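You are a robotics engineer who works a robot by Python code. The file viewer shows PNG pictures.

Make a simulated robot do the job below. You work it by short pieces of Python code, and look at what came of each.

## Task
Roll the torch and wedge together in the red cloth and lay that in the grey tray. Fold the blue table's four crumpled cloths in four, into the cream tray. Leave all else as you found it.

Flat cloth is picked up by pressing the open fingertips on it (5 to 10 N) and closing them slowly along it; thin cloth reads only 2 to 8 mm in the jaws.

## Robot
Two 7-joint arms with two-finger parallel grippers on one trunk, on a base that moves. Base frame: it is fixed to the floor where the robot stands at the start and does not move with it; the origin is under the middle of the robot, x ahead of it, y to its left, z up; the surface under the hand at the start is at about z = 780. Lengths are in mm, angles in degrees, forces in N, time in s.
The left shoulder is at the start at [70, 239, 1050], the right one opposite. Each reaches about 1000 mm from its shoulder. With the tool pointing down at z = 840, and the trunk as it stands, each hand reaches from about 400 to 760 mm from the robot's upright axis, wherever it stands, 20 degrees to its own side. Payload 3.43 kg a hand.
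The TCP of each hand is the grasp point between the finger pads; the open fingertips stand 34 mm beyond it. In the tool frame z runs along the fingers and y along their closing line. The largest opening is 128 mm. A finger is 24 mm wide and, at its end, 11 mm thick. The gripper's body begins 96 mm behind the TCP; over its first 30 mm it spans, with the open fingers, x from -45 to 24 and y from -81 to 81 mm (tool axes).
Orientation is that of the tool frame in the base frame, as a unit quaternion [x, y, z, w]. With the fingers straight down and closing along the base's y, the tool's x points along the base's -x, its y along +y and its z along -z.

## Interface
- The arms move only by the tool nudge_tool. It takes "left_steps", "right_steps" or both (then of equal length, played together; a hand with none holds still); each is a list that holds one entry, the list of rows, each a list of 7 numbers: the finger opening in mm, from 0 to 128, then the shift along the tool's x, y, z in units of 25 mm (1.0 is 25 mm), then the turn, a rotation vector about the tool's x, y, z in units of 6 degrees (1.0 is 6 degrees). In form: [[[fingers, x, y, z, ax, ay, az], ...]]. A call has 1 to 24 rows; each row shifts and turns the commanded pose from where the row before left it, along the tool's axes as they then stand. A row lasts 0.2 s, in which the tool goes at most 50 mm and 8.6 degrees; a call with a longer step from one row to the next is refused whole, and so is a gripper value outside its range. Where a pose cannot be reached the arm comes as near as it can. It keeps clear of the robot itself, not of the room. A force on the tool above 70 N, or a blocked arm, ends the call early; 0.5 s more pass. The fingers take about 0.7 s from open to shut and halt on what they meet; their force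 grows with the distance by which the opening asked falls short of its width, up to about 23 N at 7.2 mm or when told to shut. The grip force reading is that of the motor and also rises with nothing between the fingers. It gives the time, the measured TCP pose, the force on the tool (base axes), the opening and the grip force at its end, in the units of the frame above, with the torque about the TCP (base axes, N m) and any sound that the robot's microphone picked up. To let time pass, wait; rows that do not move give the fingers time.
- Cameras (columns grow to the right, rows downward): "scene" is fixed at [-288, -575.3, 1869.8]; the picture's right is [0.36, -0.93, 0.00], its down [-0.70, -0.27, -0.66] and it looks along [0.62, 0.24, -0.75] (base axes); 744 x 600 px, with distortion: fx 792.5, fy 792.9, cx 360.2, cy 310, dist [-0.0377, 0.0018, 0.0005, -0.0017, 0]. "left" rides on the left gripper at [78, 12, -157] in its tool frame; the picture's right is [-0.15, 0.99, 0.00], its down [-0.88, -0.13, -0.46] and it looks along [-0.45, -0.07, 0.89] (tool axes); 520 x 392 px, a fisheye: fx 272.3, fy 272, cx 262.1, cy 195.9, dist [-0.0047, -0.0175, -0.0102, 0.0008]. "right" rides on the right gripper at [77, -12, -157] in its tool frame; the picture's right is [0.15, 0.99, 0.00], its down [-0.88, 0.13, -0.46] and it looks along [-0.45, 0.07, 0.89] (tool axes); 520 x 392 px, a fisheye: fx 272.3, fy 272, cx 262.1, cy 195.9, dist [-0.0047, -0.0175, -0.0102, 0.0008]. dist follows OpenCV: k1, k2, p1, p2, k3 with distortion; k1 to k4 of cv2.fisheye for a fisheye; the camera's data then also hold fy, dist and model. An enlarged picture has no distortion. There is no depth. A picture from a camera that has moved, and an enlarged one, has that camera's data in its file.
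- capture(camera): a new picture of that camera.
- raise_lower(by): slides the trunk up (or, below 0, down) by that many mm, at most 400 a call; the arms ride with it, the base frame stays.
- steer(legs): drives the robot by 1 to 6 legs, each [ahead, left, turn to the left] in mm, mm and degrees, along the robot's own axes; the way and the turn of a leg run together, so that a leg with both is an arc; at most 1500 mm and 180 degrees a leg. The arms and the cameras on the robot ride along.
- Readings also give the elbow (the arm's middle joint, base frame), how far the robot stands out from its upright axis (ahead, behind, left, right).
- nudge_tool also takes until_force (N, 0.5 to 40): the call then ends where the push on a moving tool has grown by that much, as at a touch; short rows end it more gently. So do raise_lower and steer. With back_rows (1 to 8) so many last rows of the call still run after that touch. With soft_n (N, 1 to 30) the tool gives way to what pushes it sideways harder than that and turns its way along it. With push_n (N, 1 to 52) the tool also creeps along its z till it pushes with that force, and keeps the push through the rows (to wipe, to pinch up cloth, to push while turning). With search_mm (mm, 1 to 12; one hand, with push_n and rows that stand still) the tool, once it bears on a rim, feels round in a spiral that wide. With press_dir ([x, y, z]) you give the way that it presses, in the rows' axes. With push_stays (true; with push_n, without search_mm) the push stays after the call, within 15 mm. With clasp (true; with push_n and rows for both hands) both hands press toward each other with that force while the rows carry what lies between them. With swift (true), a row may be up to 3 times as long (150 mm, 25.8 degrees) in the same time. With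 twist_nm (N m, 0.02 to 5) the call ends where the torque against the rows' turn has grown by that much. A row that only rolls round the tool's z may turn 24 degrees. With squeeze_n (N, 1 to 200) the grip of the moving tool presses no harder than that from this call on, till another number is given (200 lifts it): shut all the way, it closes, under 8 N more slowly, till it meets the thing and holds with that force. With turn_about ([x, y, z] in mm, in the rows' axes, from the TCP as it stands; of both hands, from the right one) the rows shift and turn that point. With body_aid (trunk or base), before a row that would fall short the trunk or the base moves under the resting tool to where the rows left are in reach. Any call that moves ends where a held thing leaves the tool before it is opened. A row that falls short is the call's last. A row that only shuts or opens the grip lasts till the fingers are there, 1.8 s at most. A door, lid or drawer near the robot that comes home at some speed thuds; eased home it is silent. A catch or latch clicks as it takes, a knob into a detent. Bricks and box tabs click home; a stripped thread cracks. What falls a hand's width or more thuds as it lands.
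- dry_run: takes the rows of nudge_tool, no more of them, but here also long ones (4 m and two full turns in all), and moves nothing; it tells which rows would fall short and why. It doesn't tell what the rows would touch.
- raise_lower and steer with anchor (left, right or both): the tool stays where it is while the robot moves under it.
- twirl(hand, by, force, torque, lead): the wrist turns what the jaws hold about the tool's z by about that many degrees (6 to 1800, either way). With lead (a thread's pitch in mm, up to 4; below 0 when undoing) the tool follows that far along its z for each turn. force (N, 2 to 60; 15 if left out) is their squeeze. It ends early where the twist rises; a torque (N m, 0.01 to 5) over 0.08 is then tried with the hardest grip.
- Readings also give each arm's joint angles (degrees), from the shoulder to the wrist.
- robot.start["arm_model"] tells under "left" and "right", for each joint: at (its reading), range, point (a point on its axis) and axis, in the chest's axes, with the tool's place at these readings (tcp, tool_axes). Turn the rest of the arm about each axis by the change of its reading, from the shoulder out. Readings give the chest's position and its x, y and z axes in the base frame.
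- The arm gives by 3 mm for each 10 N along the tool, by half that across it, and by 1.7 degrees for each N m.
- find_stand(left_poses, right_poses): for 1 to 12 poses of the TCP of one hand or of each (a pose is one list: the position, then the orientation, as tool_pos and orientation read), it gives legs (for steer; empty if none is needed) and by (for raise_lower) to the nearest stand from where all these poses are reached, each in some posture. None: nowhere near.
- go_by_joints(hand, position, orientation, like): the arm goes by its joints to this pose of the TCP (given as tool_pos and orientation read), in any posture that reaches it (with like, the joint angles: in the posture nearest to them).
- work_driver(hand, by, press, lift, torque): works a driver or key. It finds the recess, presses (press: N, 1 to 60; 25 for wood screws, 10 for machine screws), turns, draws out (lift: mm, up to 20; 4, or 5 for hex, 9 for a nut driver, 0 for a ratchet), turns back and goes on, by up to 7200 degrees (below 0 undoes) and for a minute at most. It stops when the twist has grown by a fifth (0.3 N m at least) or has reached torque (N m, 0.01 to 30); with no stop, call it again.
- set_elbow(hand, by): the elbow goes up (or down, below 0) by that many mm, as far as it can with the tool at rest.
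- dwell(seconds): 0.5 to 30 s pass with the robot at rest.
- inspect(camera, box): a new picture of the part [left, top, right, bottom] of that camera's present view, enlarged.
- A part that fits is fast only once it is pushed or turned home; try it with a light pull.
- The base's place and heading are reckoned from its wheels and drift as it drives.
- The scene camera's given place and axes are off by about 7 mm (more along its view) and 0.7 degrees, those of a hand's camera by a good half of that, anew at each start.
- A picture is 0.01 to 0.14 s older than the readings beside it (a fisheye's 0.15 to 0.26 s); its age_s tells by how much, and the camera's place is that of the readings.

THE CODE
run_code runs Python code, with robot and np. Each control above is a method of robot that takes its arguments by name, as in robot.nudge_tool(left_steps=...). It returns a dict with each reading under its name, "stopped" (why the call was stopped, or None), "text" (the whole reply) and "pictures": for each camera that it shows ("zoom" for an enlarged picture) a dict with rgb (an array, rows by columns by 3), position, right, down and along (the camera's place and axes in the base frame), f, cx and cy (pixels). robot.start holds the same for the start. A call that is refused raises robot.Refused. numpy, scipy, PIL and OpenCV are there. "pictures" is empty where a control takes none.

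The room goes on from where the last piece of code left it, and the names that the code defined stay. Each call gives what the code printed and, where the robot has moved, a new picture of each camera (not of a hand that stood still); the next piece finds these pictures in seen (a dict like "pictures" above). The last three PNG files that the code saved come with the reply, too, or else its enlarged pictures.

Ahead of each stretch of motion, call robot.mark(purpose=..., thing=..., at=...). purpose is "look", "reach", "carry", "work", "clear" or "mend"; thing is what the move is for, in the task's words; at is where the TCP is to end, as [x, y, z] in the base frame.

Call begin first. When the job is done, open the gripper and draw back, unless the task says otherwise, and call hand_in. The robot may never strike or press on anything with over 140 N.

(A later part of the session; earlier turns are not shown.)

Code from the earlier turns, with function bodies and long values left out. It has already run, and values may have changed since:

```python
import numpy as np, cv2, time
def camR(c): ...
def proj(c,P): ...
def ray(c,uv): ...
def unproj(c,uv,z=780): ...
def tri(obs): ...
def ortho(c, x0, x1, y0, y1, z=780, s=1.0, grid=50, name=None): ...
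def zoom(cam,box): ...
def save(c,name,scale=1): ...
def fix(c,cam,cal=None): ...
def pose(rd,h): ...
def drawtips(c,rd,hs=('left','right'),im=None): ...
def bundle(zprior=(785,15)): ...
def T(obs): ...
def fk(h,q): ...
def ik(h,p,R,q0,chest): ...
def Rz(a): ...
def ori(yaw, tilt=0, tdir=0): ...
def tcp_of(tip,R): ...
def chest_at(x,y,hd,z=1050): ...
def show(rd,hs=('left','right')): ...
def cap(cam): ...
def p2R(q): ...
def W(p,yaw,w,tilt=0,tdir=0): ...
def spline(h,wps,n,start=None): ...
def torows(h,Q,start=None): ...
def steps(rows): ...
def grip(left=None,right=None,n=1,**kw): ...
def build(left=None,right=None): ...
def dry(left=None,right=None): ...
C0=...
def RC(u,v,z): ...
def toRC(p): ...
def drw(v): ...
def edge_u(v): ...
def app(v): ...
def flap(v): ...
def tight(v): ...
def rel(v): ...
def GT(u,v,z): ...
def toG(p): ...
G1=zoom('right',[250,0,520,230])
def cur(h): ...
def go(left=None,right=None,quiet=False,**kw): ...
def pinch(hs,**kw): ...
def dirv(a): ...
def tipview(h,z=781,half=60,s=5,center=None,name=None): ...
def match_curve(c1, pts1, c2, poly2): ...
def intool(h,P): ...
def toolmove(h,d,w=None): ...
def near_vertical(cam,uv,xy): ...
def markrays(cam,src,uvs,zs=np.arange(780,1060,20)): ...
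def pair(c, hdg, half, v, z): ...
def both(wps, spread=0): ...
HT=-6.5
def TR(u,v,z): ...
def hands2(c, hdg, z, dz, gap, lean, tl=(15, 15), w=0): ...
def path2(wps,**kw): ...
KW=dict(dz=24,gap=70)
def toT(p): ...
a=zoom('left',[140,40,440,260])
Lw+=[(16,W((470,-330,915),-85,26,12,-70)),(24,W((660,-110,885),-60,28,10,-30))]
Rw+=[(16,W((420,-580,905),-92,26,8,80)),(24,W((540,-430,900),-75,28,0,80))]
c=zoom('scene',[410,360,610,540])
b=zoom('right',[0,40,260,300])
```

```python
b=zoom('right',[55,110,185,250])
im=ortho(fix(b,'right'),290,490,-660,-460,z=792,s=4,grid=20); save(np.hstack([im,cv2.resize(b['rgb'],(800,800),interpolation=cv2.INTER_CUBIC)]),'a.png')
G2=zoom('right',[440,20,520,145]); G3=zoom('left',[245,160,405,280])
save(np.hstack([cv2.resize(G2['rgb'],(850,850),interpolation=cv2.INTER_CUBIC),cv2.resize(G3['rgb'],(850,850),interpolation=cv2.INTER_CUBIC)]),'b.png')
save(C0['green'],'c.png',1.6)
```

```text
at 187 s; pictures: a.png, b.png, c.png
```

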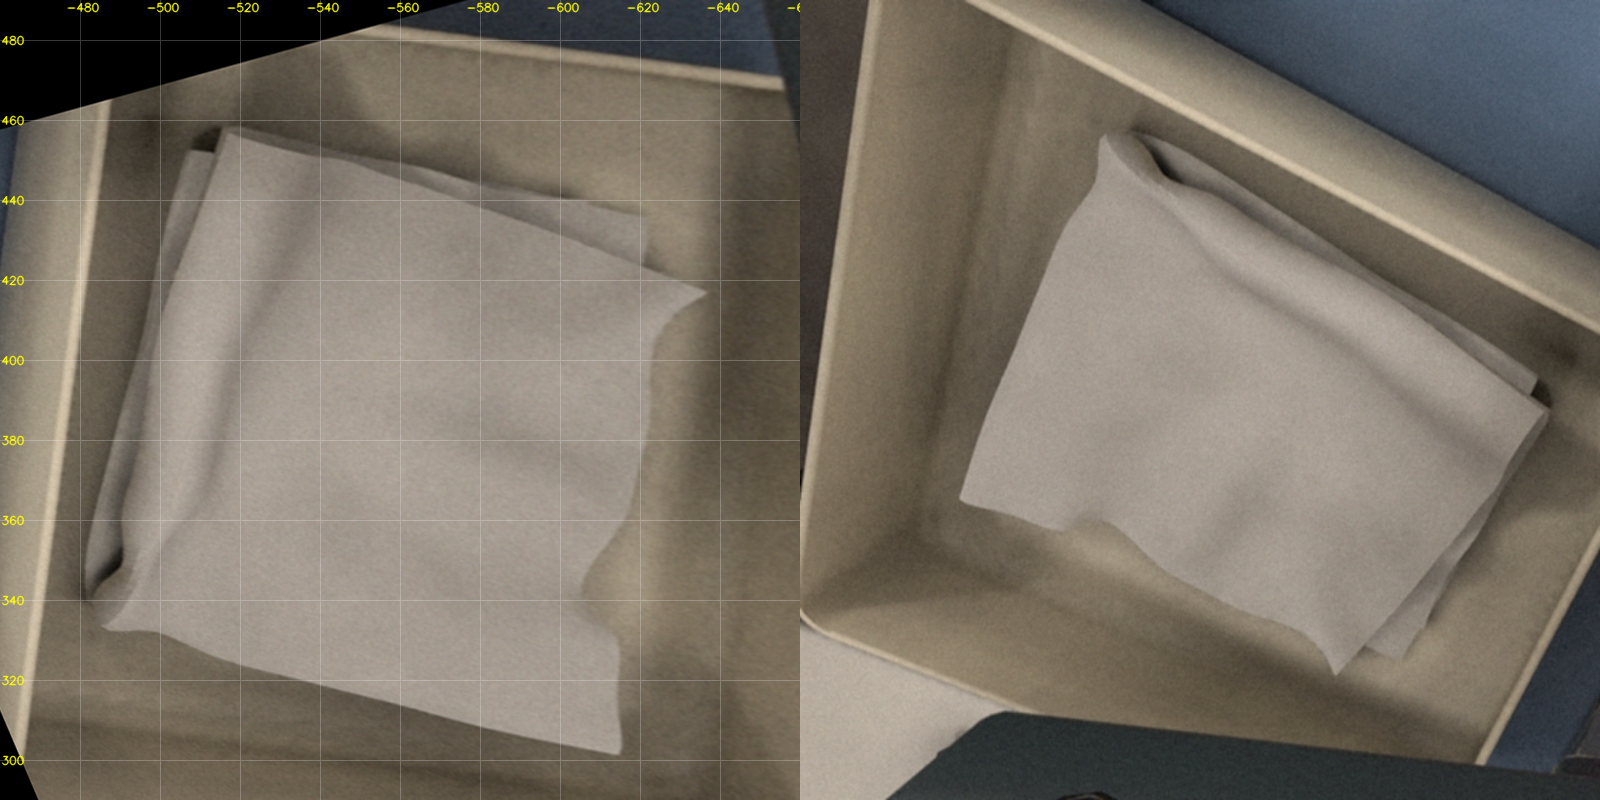

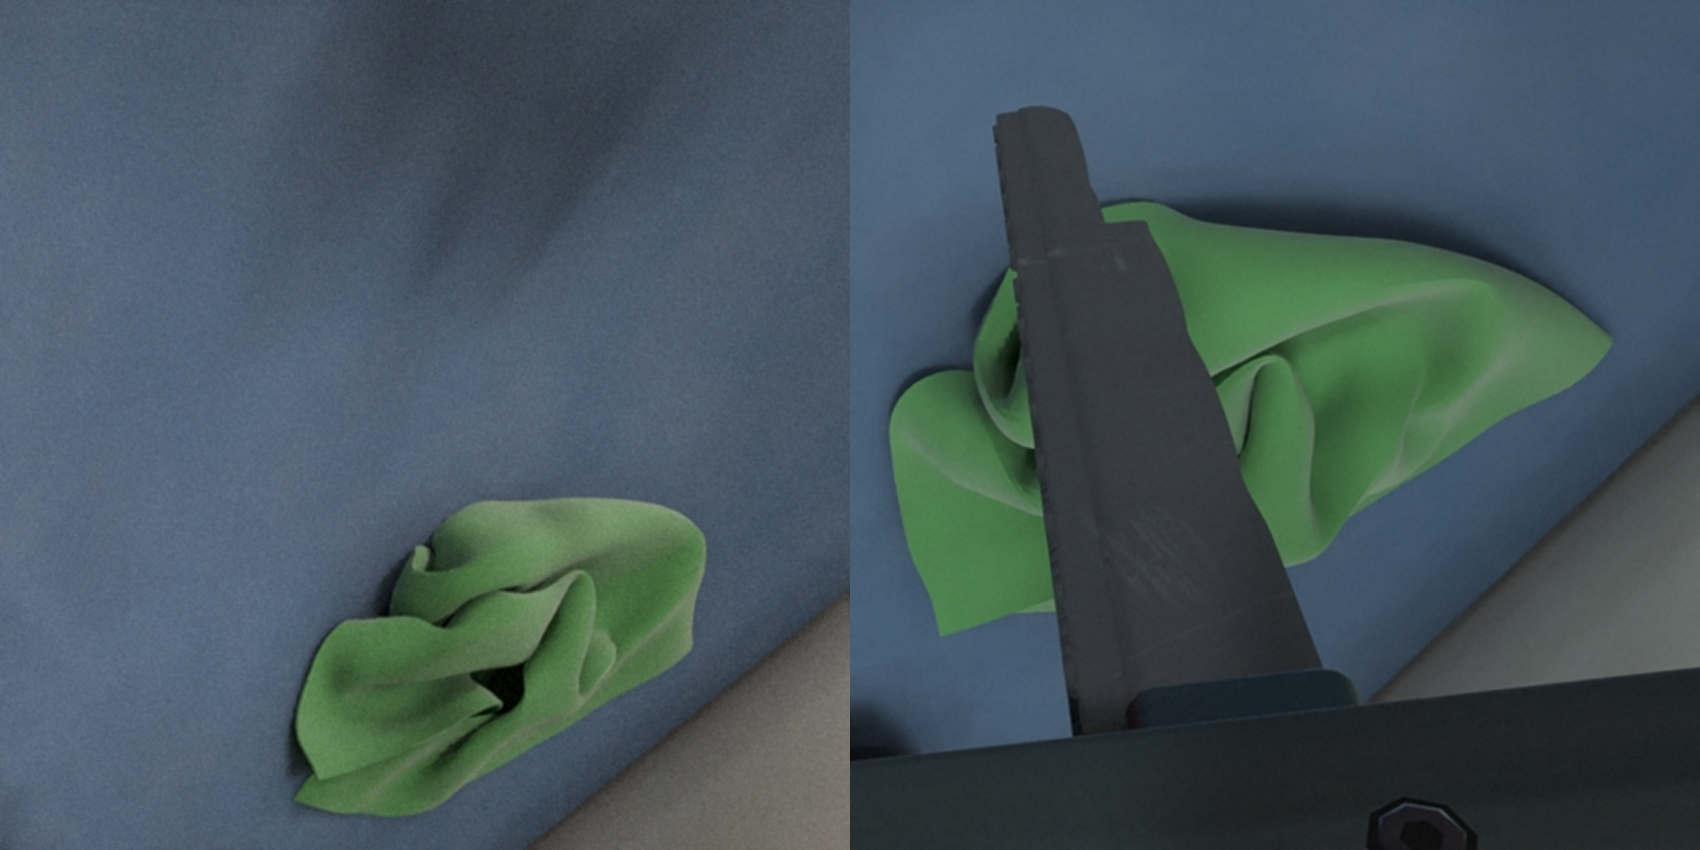

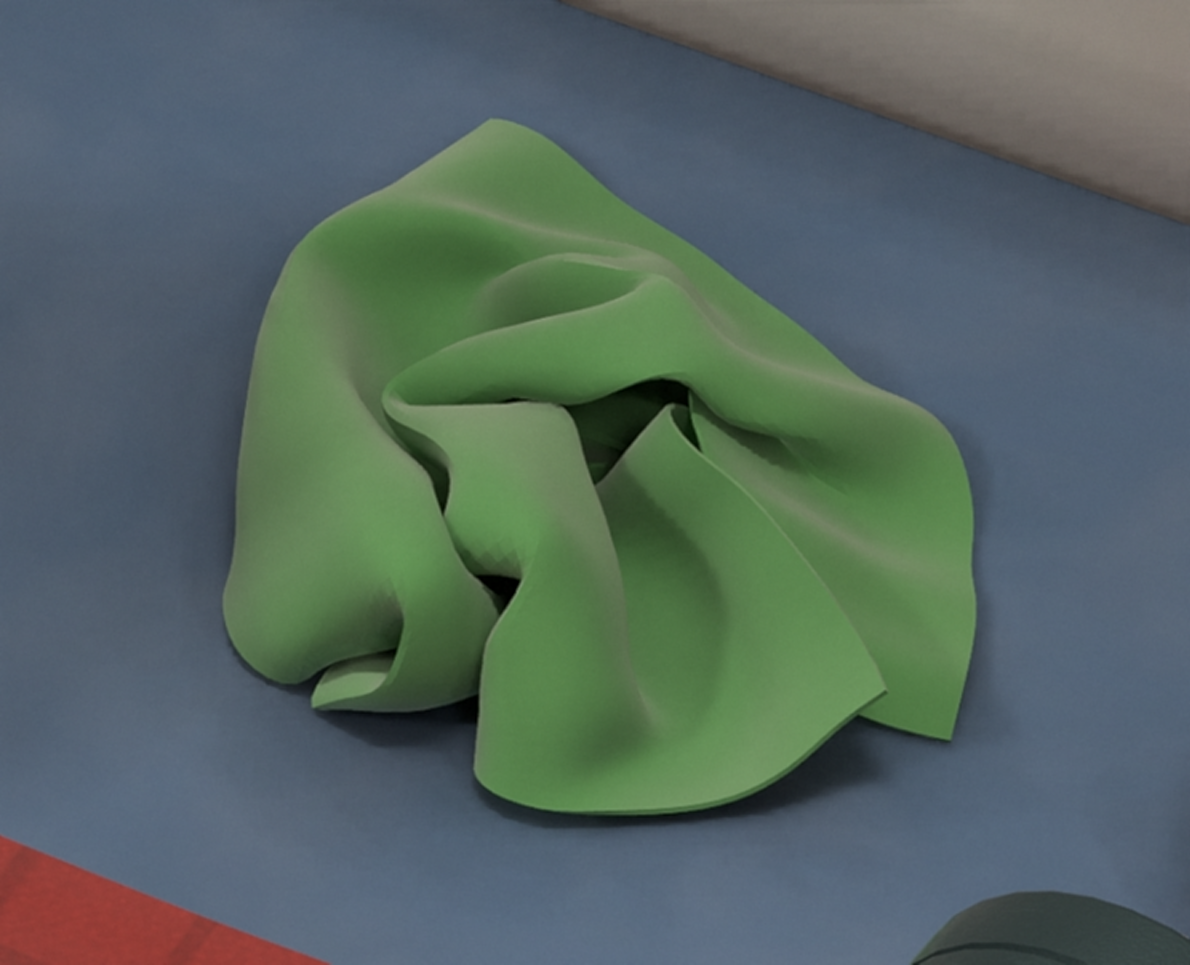

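```python
sg=fix(C0['green'],'scene'); g2=fix(G2,'right'); g3=fix(G3,'left'); k=520/850; a_=lambda *p: np.array(p,float)
print('P',T([(sg,a_(886,692)/1.6),(g2,a_(318,779)*k),(g3,a_(91,636)*k)]))
print('Q',T([(sg,a_(951,740)/1.6),(g2,a_(296,799)*k)]))
print('P edge 1',match_curve(sg,a_((850,630),(810,570),(760,505),(705,455),(675,408))/1.6,g2,a_((318,779),(380,758),(440,733),(470,718),(497,707))*k))
print('P edge 2',match_curve(sg,a_((850,715),(800,760),(740,795),(640,813),(540,808))/1.6,g2,a_((318,779),(302,750),(295,720),(300,685),(315,650),(345,620))*k))
print('Q edges',unproj(sg,a_((862,717),(910,732),(962,690),(975,620),(972,500),(940,420))/1.6,783).round(1))
ortho(fix(G1,'right'),700,940,-330,-90,z=795,s=3.5,grid=20,name='a.png');
```

```text
P (array([ 749.3, -289. ,  804.8]), [1.4, 1.2, 1.7])
Q (array([ 770.4, -296.9,  774.1]), [0.8, 0.8])
P edge 1 [[ 7.760e+02 -2.716e+02  7.907e+02  0.000e+00]
 [ 7.882e+02 -2.588e+02  7.918e+02  1.000e-01]
 [ 7.976e+02 -2.445e+02  7.967e+02  0.000e+00]
 [ 8.370e+02 -2.198e+02  7.677e+02  0.000e+00]
 [ 8.224e+02 -2.174e+02  7.928e+02  0.000e+00]]
P edge 2 [[ 696.3 -295.7  849.5    0. ]
 [ 712.  -281.9  817.6    0. ]
 [ 711.4 -270.4  804.1    0. ]
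 [ 703.8 -252.6  799.5    0. ]
 [ 709.9 -229.8  786.5    0. ]]
Q edges [[ 760.9 -279.8  783. ]
 [ 760.4 -290.1  783. ]
 [ 775.6 -296.1  783. ]
 [ 795.7 -292.2  783. ]
 [ 829.  -280.4  783. ]
 [ 849.5 -266.6  783. ]]
at 187 s; pictures: a.png
```

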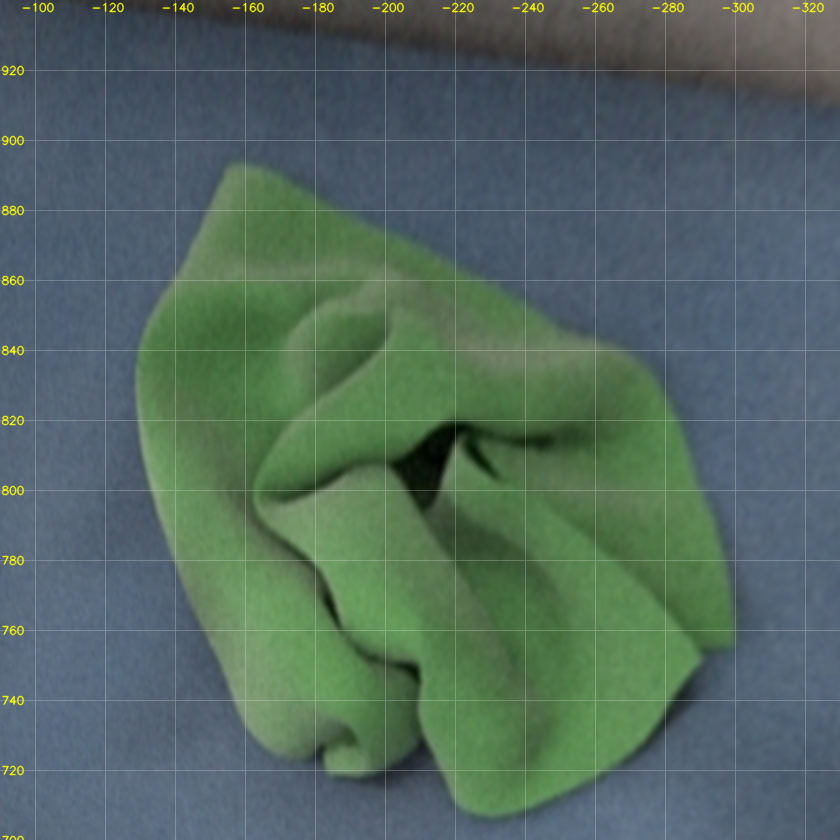

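```python
Pg=np.array([750,-289,0.]); tp=Pg+11*dirv(82)
Lw=[(7,W((735,-225,865),-88,48,16,-85)),(12,W(tp+[0,6,822],-98,52,20,-98))]
dry(Lw)
robot.mark(purpose='reach',thing='top corner of the green cloth',at=(tp+[0,11,824]).tolist())
rd=go(Lw)
a=zoom('left',[180,70,360,250]); c=zoom('scene',[360,200,450,280]); save(a,'b.png',1.6); save(c,'c.png')
tipview('left',z=800,s=6,name='a.png');
```

```text
12 rows every row is in reach
rows 12 t 190.0 stopped: None
  left tip [ 752.1 -272.4  821.4] z [-0.05 -0.33 -0.94] y [ 0.99 -0.14  0.  ] w 52.0 g 0.1 F [0.4, -0.8, -1.4] q [90, 9, -85, 51, 102, -81, -50]
at 190 s; pictures: scene, left, b.png, c.png, a.png
```

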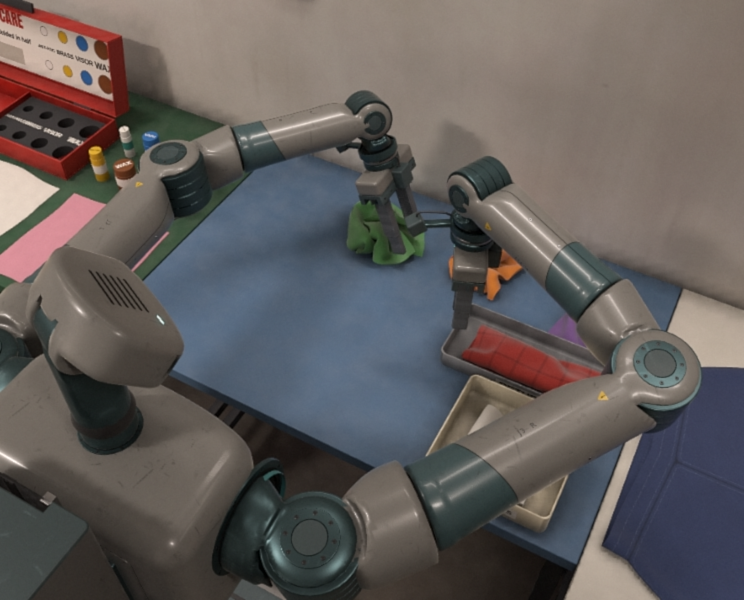

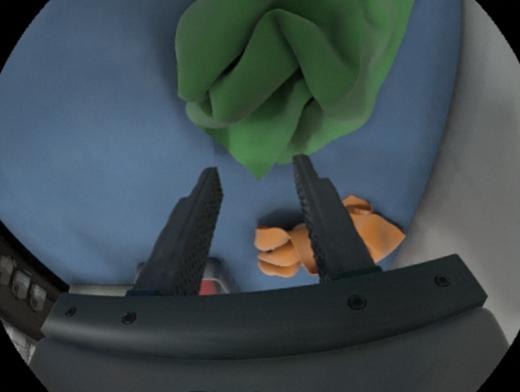

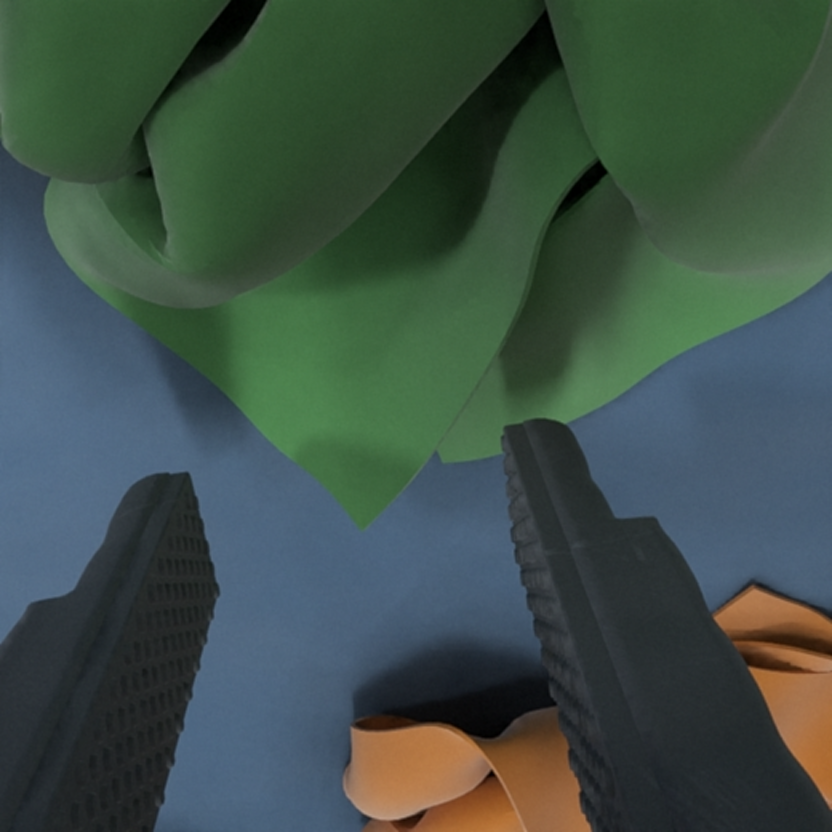

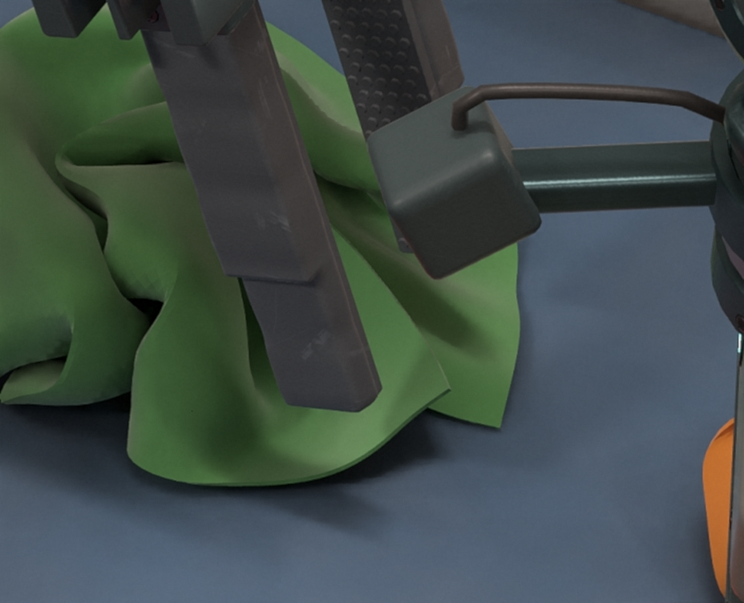

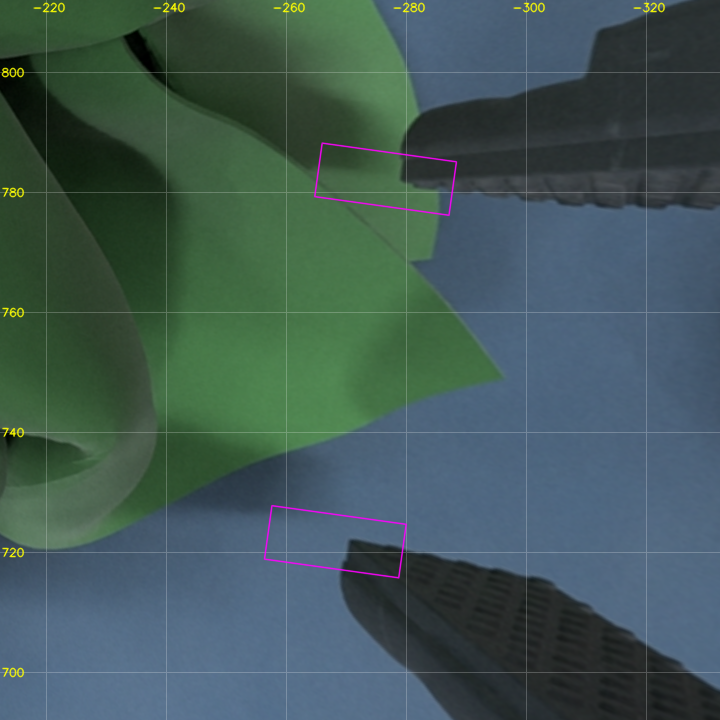

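```python
ll=fix(a,'left'); s1=fix(c,'scene'); k=1/1.6
print(T([(s1,(451,391)),(ll,a_(361,528)*k)]),T([(s1,(501,429)),(ll,a_(442,462)*k)]))
np.set_printoptions(suppress=True)
print(match_curve(ll,a_((330,495),(300,465),(260,430),(215,385))*k,sg,a_((886,692),(850,715),(800,760),(740,795),(640,813),(540,808))/1.6))
print(match_curve(ll,a_((400,492),(437,450),(480,385),(515,320))*k,sg,a_((886,692),(850,630),(810,570),(760,505),(705,455))/1.6))
```

```text
(array([ 749.5, -289.4,  805. ]), [1.6, 1.6]) (array([ 765.8, -299.1,  779.9]), [1.8, 1.8])
[[ 746.3 -284.1  801.2    0. ]
 [ 741.9 -279.1  796.2    0. ]
 [ 735.8 -273.   790.1    0. ]
 [ 729.6 -264.1  784.2    0. ]]
[[ 761.4 -268.5  820.8    2.1]
 [ 768.7 -266.7  814.1    2.5]
 [ 778.5 -263.6  803.9    2.2]
 [ 787.6 -260.2  793.8    1.3]]
at 190 s; pictures: none, as the robot has not moved
```

```python
rd=go([(3,W((754,-280,805),-98,52,20,-98)),(6,W((754,-282,790),-98,50,20,-98)),(13,W((752,-282,790),-98,0,20,-98)),(15,W((752,-282,790),-98,0,20,-98))])
a=zoom('left',[190,90,330,230]); c=zoom('scene',[370,210,440,280]); save(a,'b.png',1.4); save(c,'c.png')
```

```text
rows 15 t 195.3 stopped: None
  left tip [ 752. -282.  790.] z [-0.05 -0.33 -0.94] y [ 0.99 -0.14 -0.  ] w 2.0 g 22.4 F [0.6, -0.5, -1.4] q [88, 7, -85, 48, 100, -79, -51]
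at 195 s; pictures: scene, left, b.png, c.png
```

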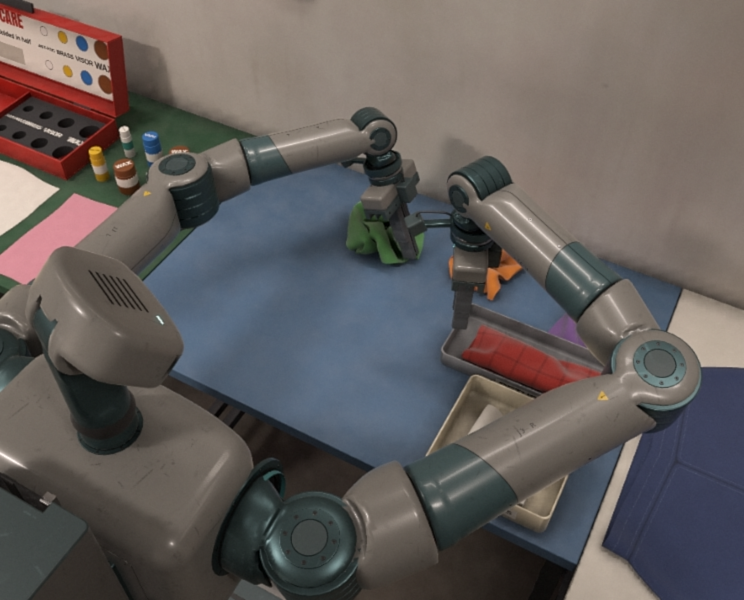

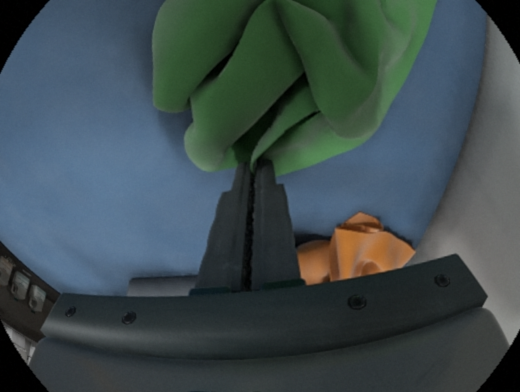

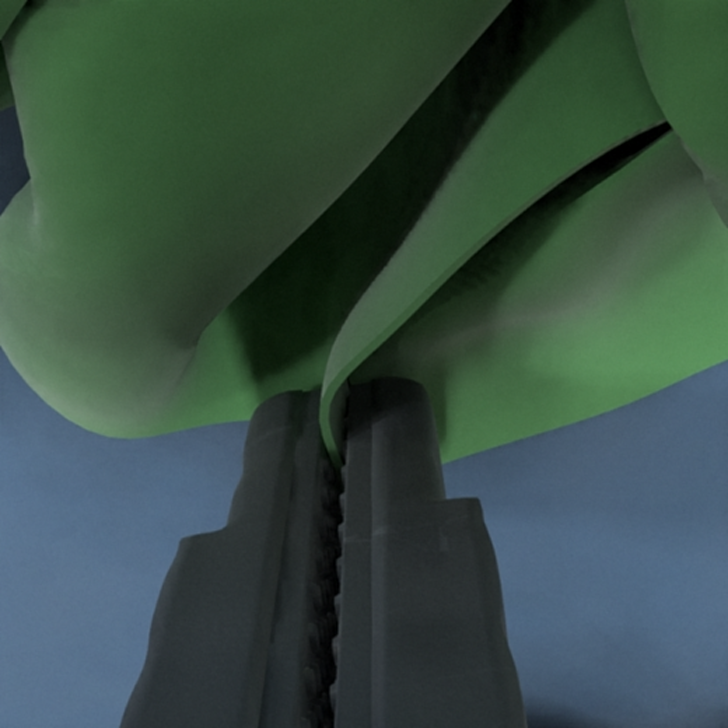

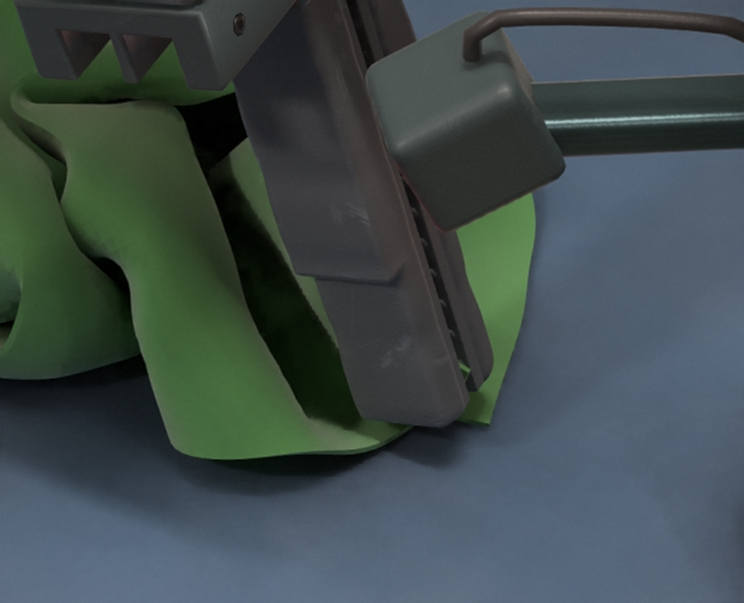

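```python
Lw=[(5,W((755,-255,880),-98,0,20,-90)),(10,W((740,-205,1010),-98,0,18,-65)),(15,W((700,-145,1115),-98,0,18,-40)),(22,W((640,-90,1160),-98,0,18,-25))]
Rw=[(8,W((545,-425,902),-78,28,8,90)),(22,W((625,-255,910),-90,30,56,90))]
dry(Lw,Rw)
robot.mark(purpose='work',thing='green cloth, to open it',at=[630,-86,1192])
rd=go(Lw,Rw); time.sleep(2)
c=zoom('scene',[210,80,380,310]); b=zoom('right',[190,0,380,150]); a=zoom('left',[120,30,340,210])
save(c,'a.png',1.4); save(b,'b.png',1.7); save(a,'c.png',1.5)
```

```text
22 rows every row is in reach
rows 22 t 200.2 stopped: None
  left tip [ 638.5  -86.9 1158.6] z [ 0.28 -0.13 -0.95] y [ 0.95 -0.12  0.3 ] w 2.0 g 23.1 F [1.5, -0.3, 0.0] q [121, 31, -80, 86, 104, -102, -32]
  right tip [ 625.4 -254.6  910.8] z [-0.    0.83 -0.56] y [ 1.  0. -0.] w 30.4 g 0.1 F [-1.0, -3.3, 1.1] q [79, 36, -70, 88, -57, 66, -53]
  !! left off by [-1.5  3.1 -1.4]
at 202 s; pictures: scene, right, left, a.png, b.png, c.png
```

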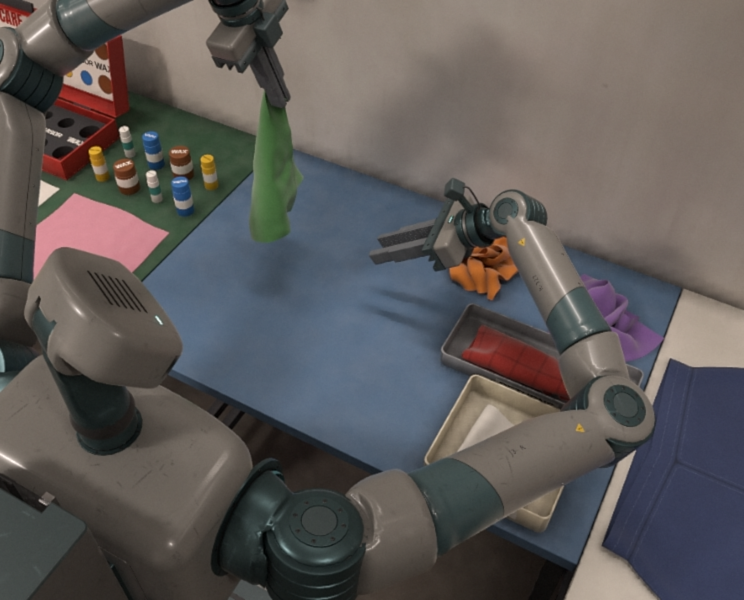

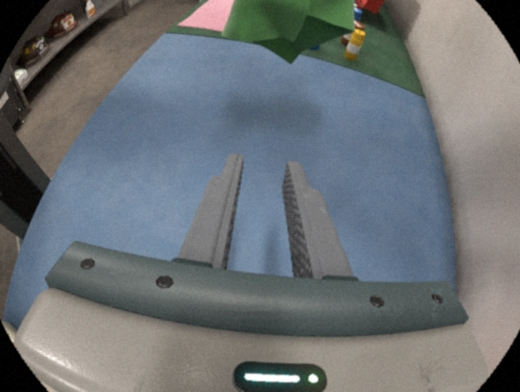

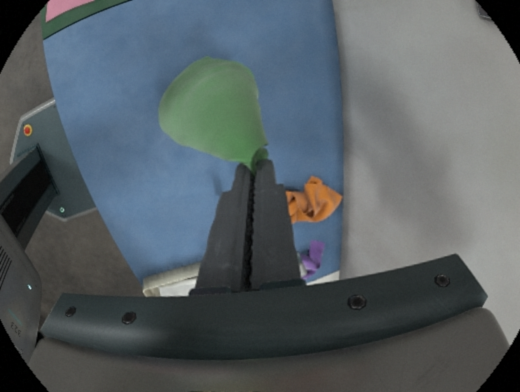

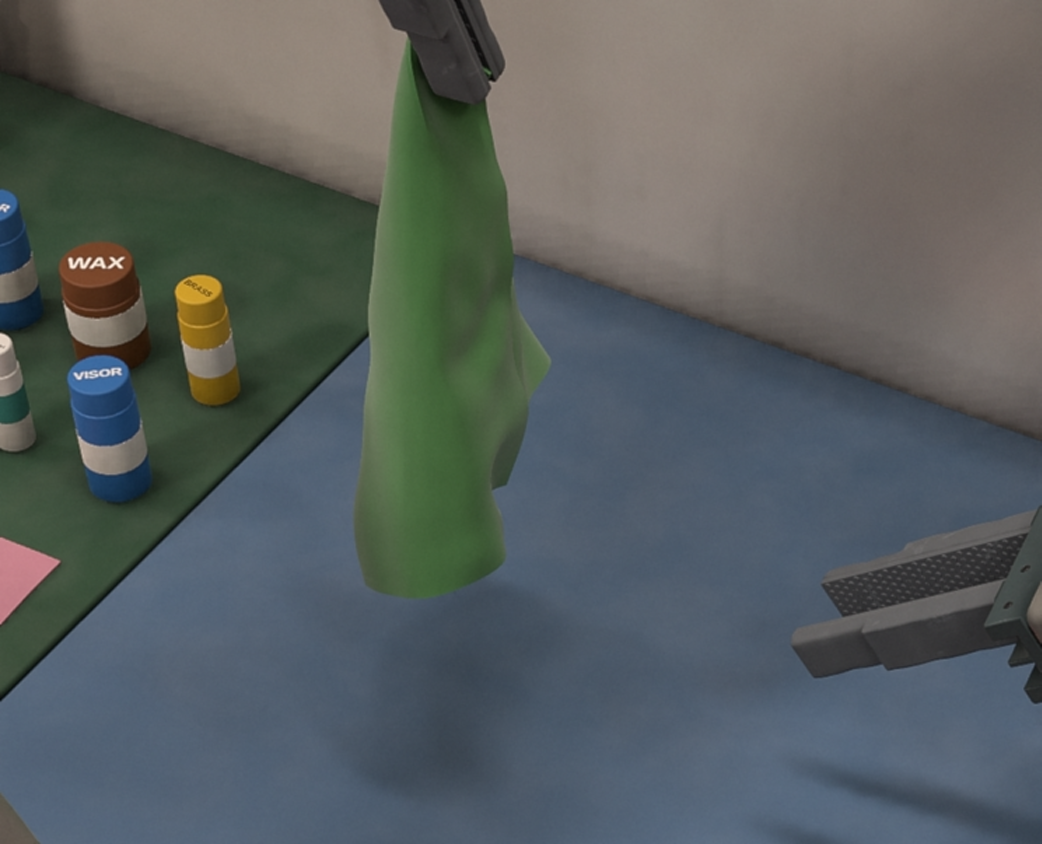

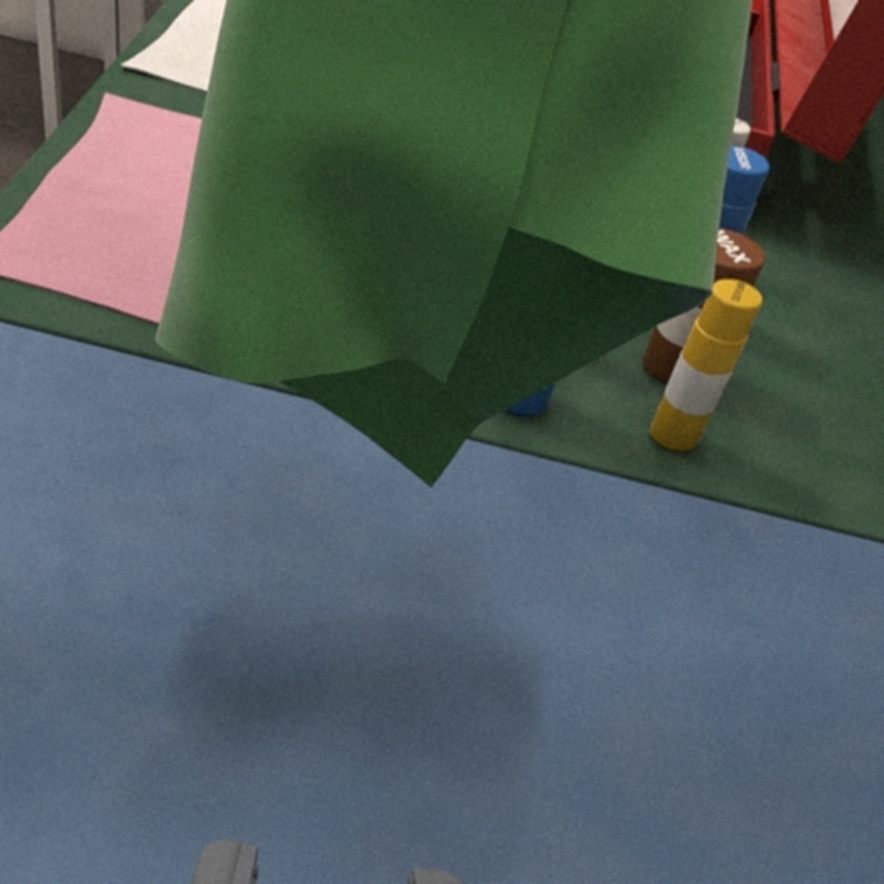

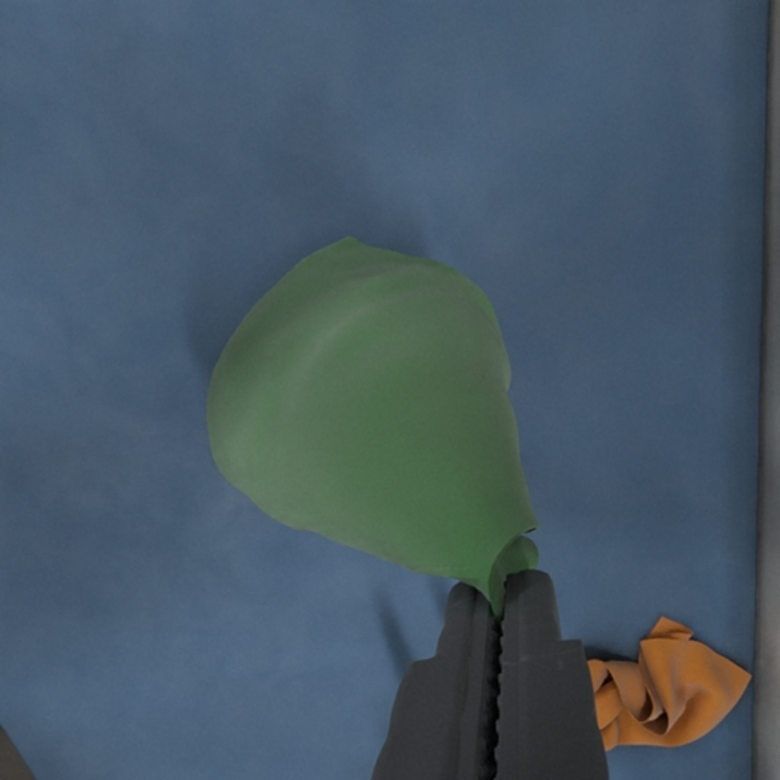

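```python
rr=fix(b,'right'); k=1/1.7
c=zoom('scene',[240,140,330,255]); s1=fix(c,'scene')
uvs=a_((446,380),(510,228),(710,290),(400,358),(290,381))*k
im=s1['rgb'].copy()
for i,uv in enumerate(uvs):
    d=ray(rr,uv)[0]
    for t in range(280,440,10):
        P=rr['position']+d*t; p=proj(s1,P); cv2.circle(im,tuple(np.int32(p)),1,(255,0,255),-1)
        if t%40==0: cv2.putText(im,f'{i}:{t}',tuple(np.int32(p)+[3,0]),0,0.3,(255,255,0),1,cv2.LINE_AA)
save(np.hstack([im,s1['rgb']]),'a.png',1.25)
b3=zoom('right',[260,0,370,70]); save(b3,'b.png',1.6)
```

```text
at 206 s; pictures: a.png, b.png
```

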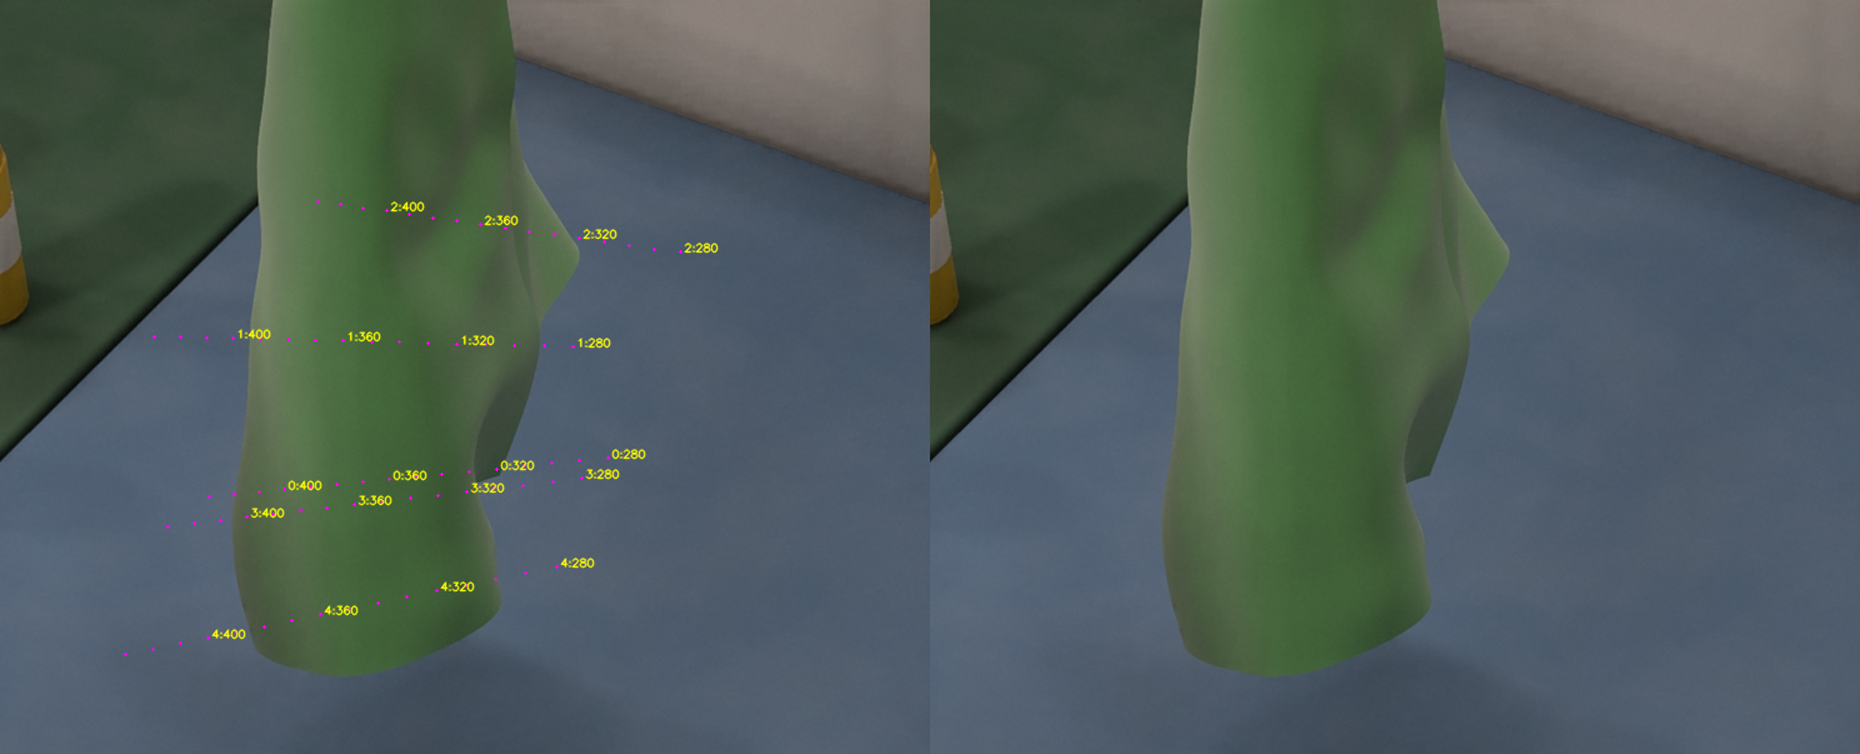

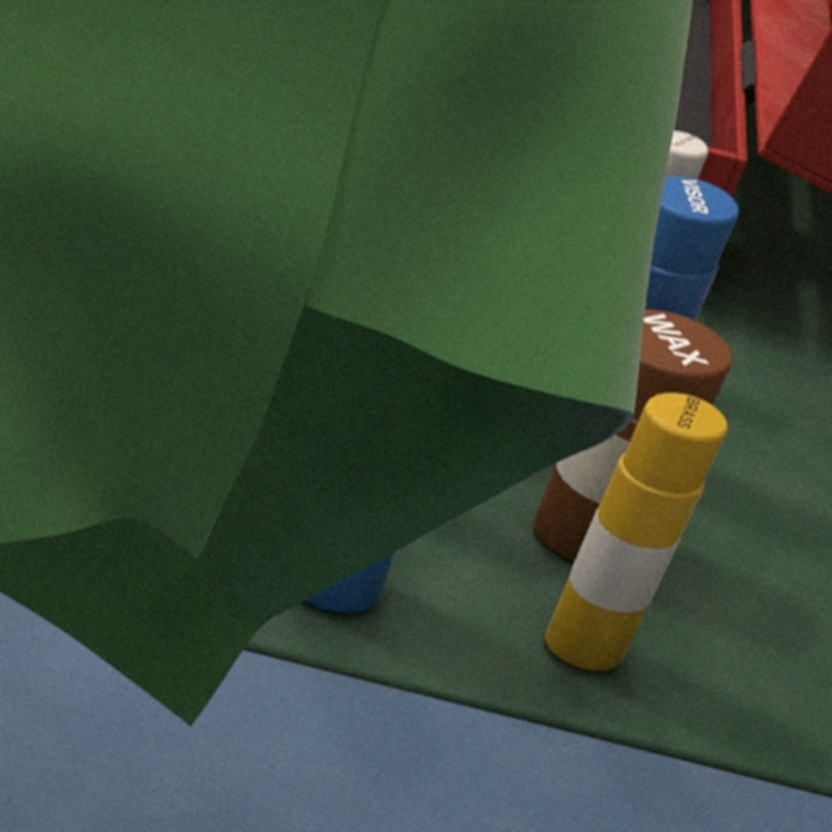

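```python
k=1/1.7
PA,e=tri([(s1,a_(500,475)/1.25),(rr,a_(446,380)*k)]); print(PA.round(1),e,np.linalg.norm(PA-cur('left')[:3]))
print(match_curve(s1,a_((511,445),(523,410),(535,370),(540,335),(530,280))/1.25,rr,a_((446,380),(470,330),(495,270),(510,228),(525,170),(545,90),(570,5))*k))
print(match_curve(s1,a_((490,478),(478,483),(492,520),(499,560),(500,605),(450,650))/1.25,rr,a_((446,380),(420,365),(400,358),(350,370),(290,381),(240,378),(190,362),(157,340))*k))
print('D',near_vertical(rr,a_(432,486)*k,(640,-50)))
```

```text
[641.  -84.6 927.6] [0.9, 0.9] 231.0195063242694
[[642.8 -87.7 936.7   0. ]
 [644.8 -91.  948.4   0. ]
 [646.6 -94.6 962.1   0. ]
 [647.4 -96.4 974.    0. ]
 [647.9 -94.4 991.7   0. ]]
[[ 634.3  -85.   931.1    0. ]
 [ 632.1  -82.5  930.3    0. ]
 [ 617.9  -93.3  932.8    0. ]
 [ 604.8 -101.4  932.4    0. ]
 [ 588.1 -109.4  933.7    0. ]
 [ 564.4 -106.4  937.6    0.1]]
D [648.  -50.9 875.7]
at 206 s; pictures: none, as the robot has not moved
```

```python
q=cur('left'); LP=np.array([615,-110,1158.6])
Lw=[(9,W((628,-98,1158.6),-140,0,18,-67)),(18,W(LP,-183,0,18,-110))]
Rg=ori(-68,78,112); zg=Rg.apply([0,0,1]); Ag=LP+[0,0,-231]
Rw=[(18,W(Ag-105*zg-[0,0,12],-68,26,78,112))]
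dry(Lw,Rw)
robot.mark(purpose='reach',thing='second corner of the green cloth',at=(Ag-20*zg).tolist())
rd=go(Lw,Rw); time.sleep(3)
c=zoom('scene',[230,130,370,280]); b=zoom('right',[180,0,380,200])
save(c,'a.png',1.4); save(b,'b.png',1.7)
```

```text
18 rows every row is in reach
rows 18 t 210.3 stopped: None
  left tip [ 613.9 -110.6 1158.2] z [-0.1  -0.29 -0.95] y [-0.04 -0.95  0.3 ] w 2.0 g 22.6 F [0.5, -0.4, -2.0] q [118, 27, -80, 69, 123, -107, -121]
  right tip [ 653.8 -205.1  936.9] z [-0.36  0.91 -0.21] y [ 0.93  0.37 -0.  ] w 27.6 g 0.0 F [-0.8, -4.3, 1.3] q [76, 15, -61, 48, -39, 93, -82]
at 211 s; pictures: scene, right, left, a.png, b.png
```

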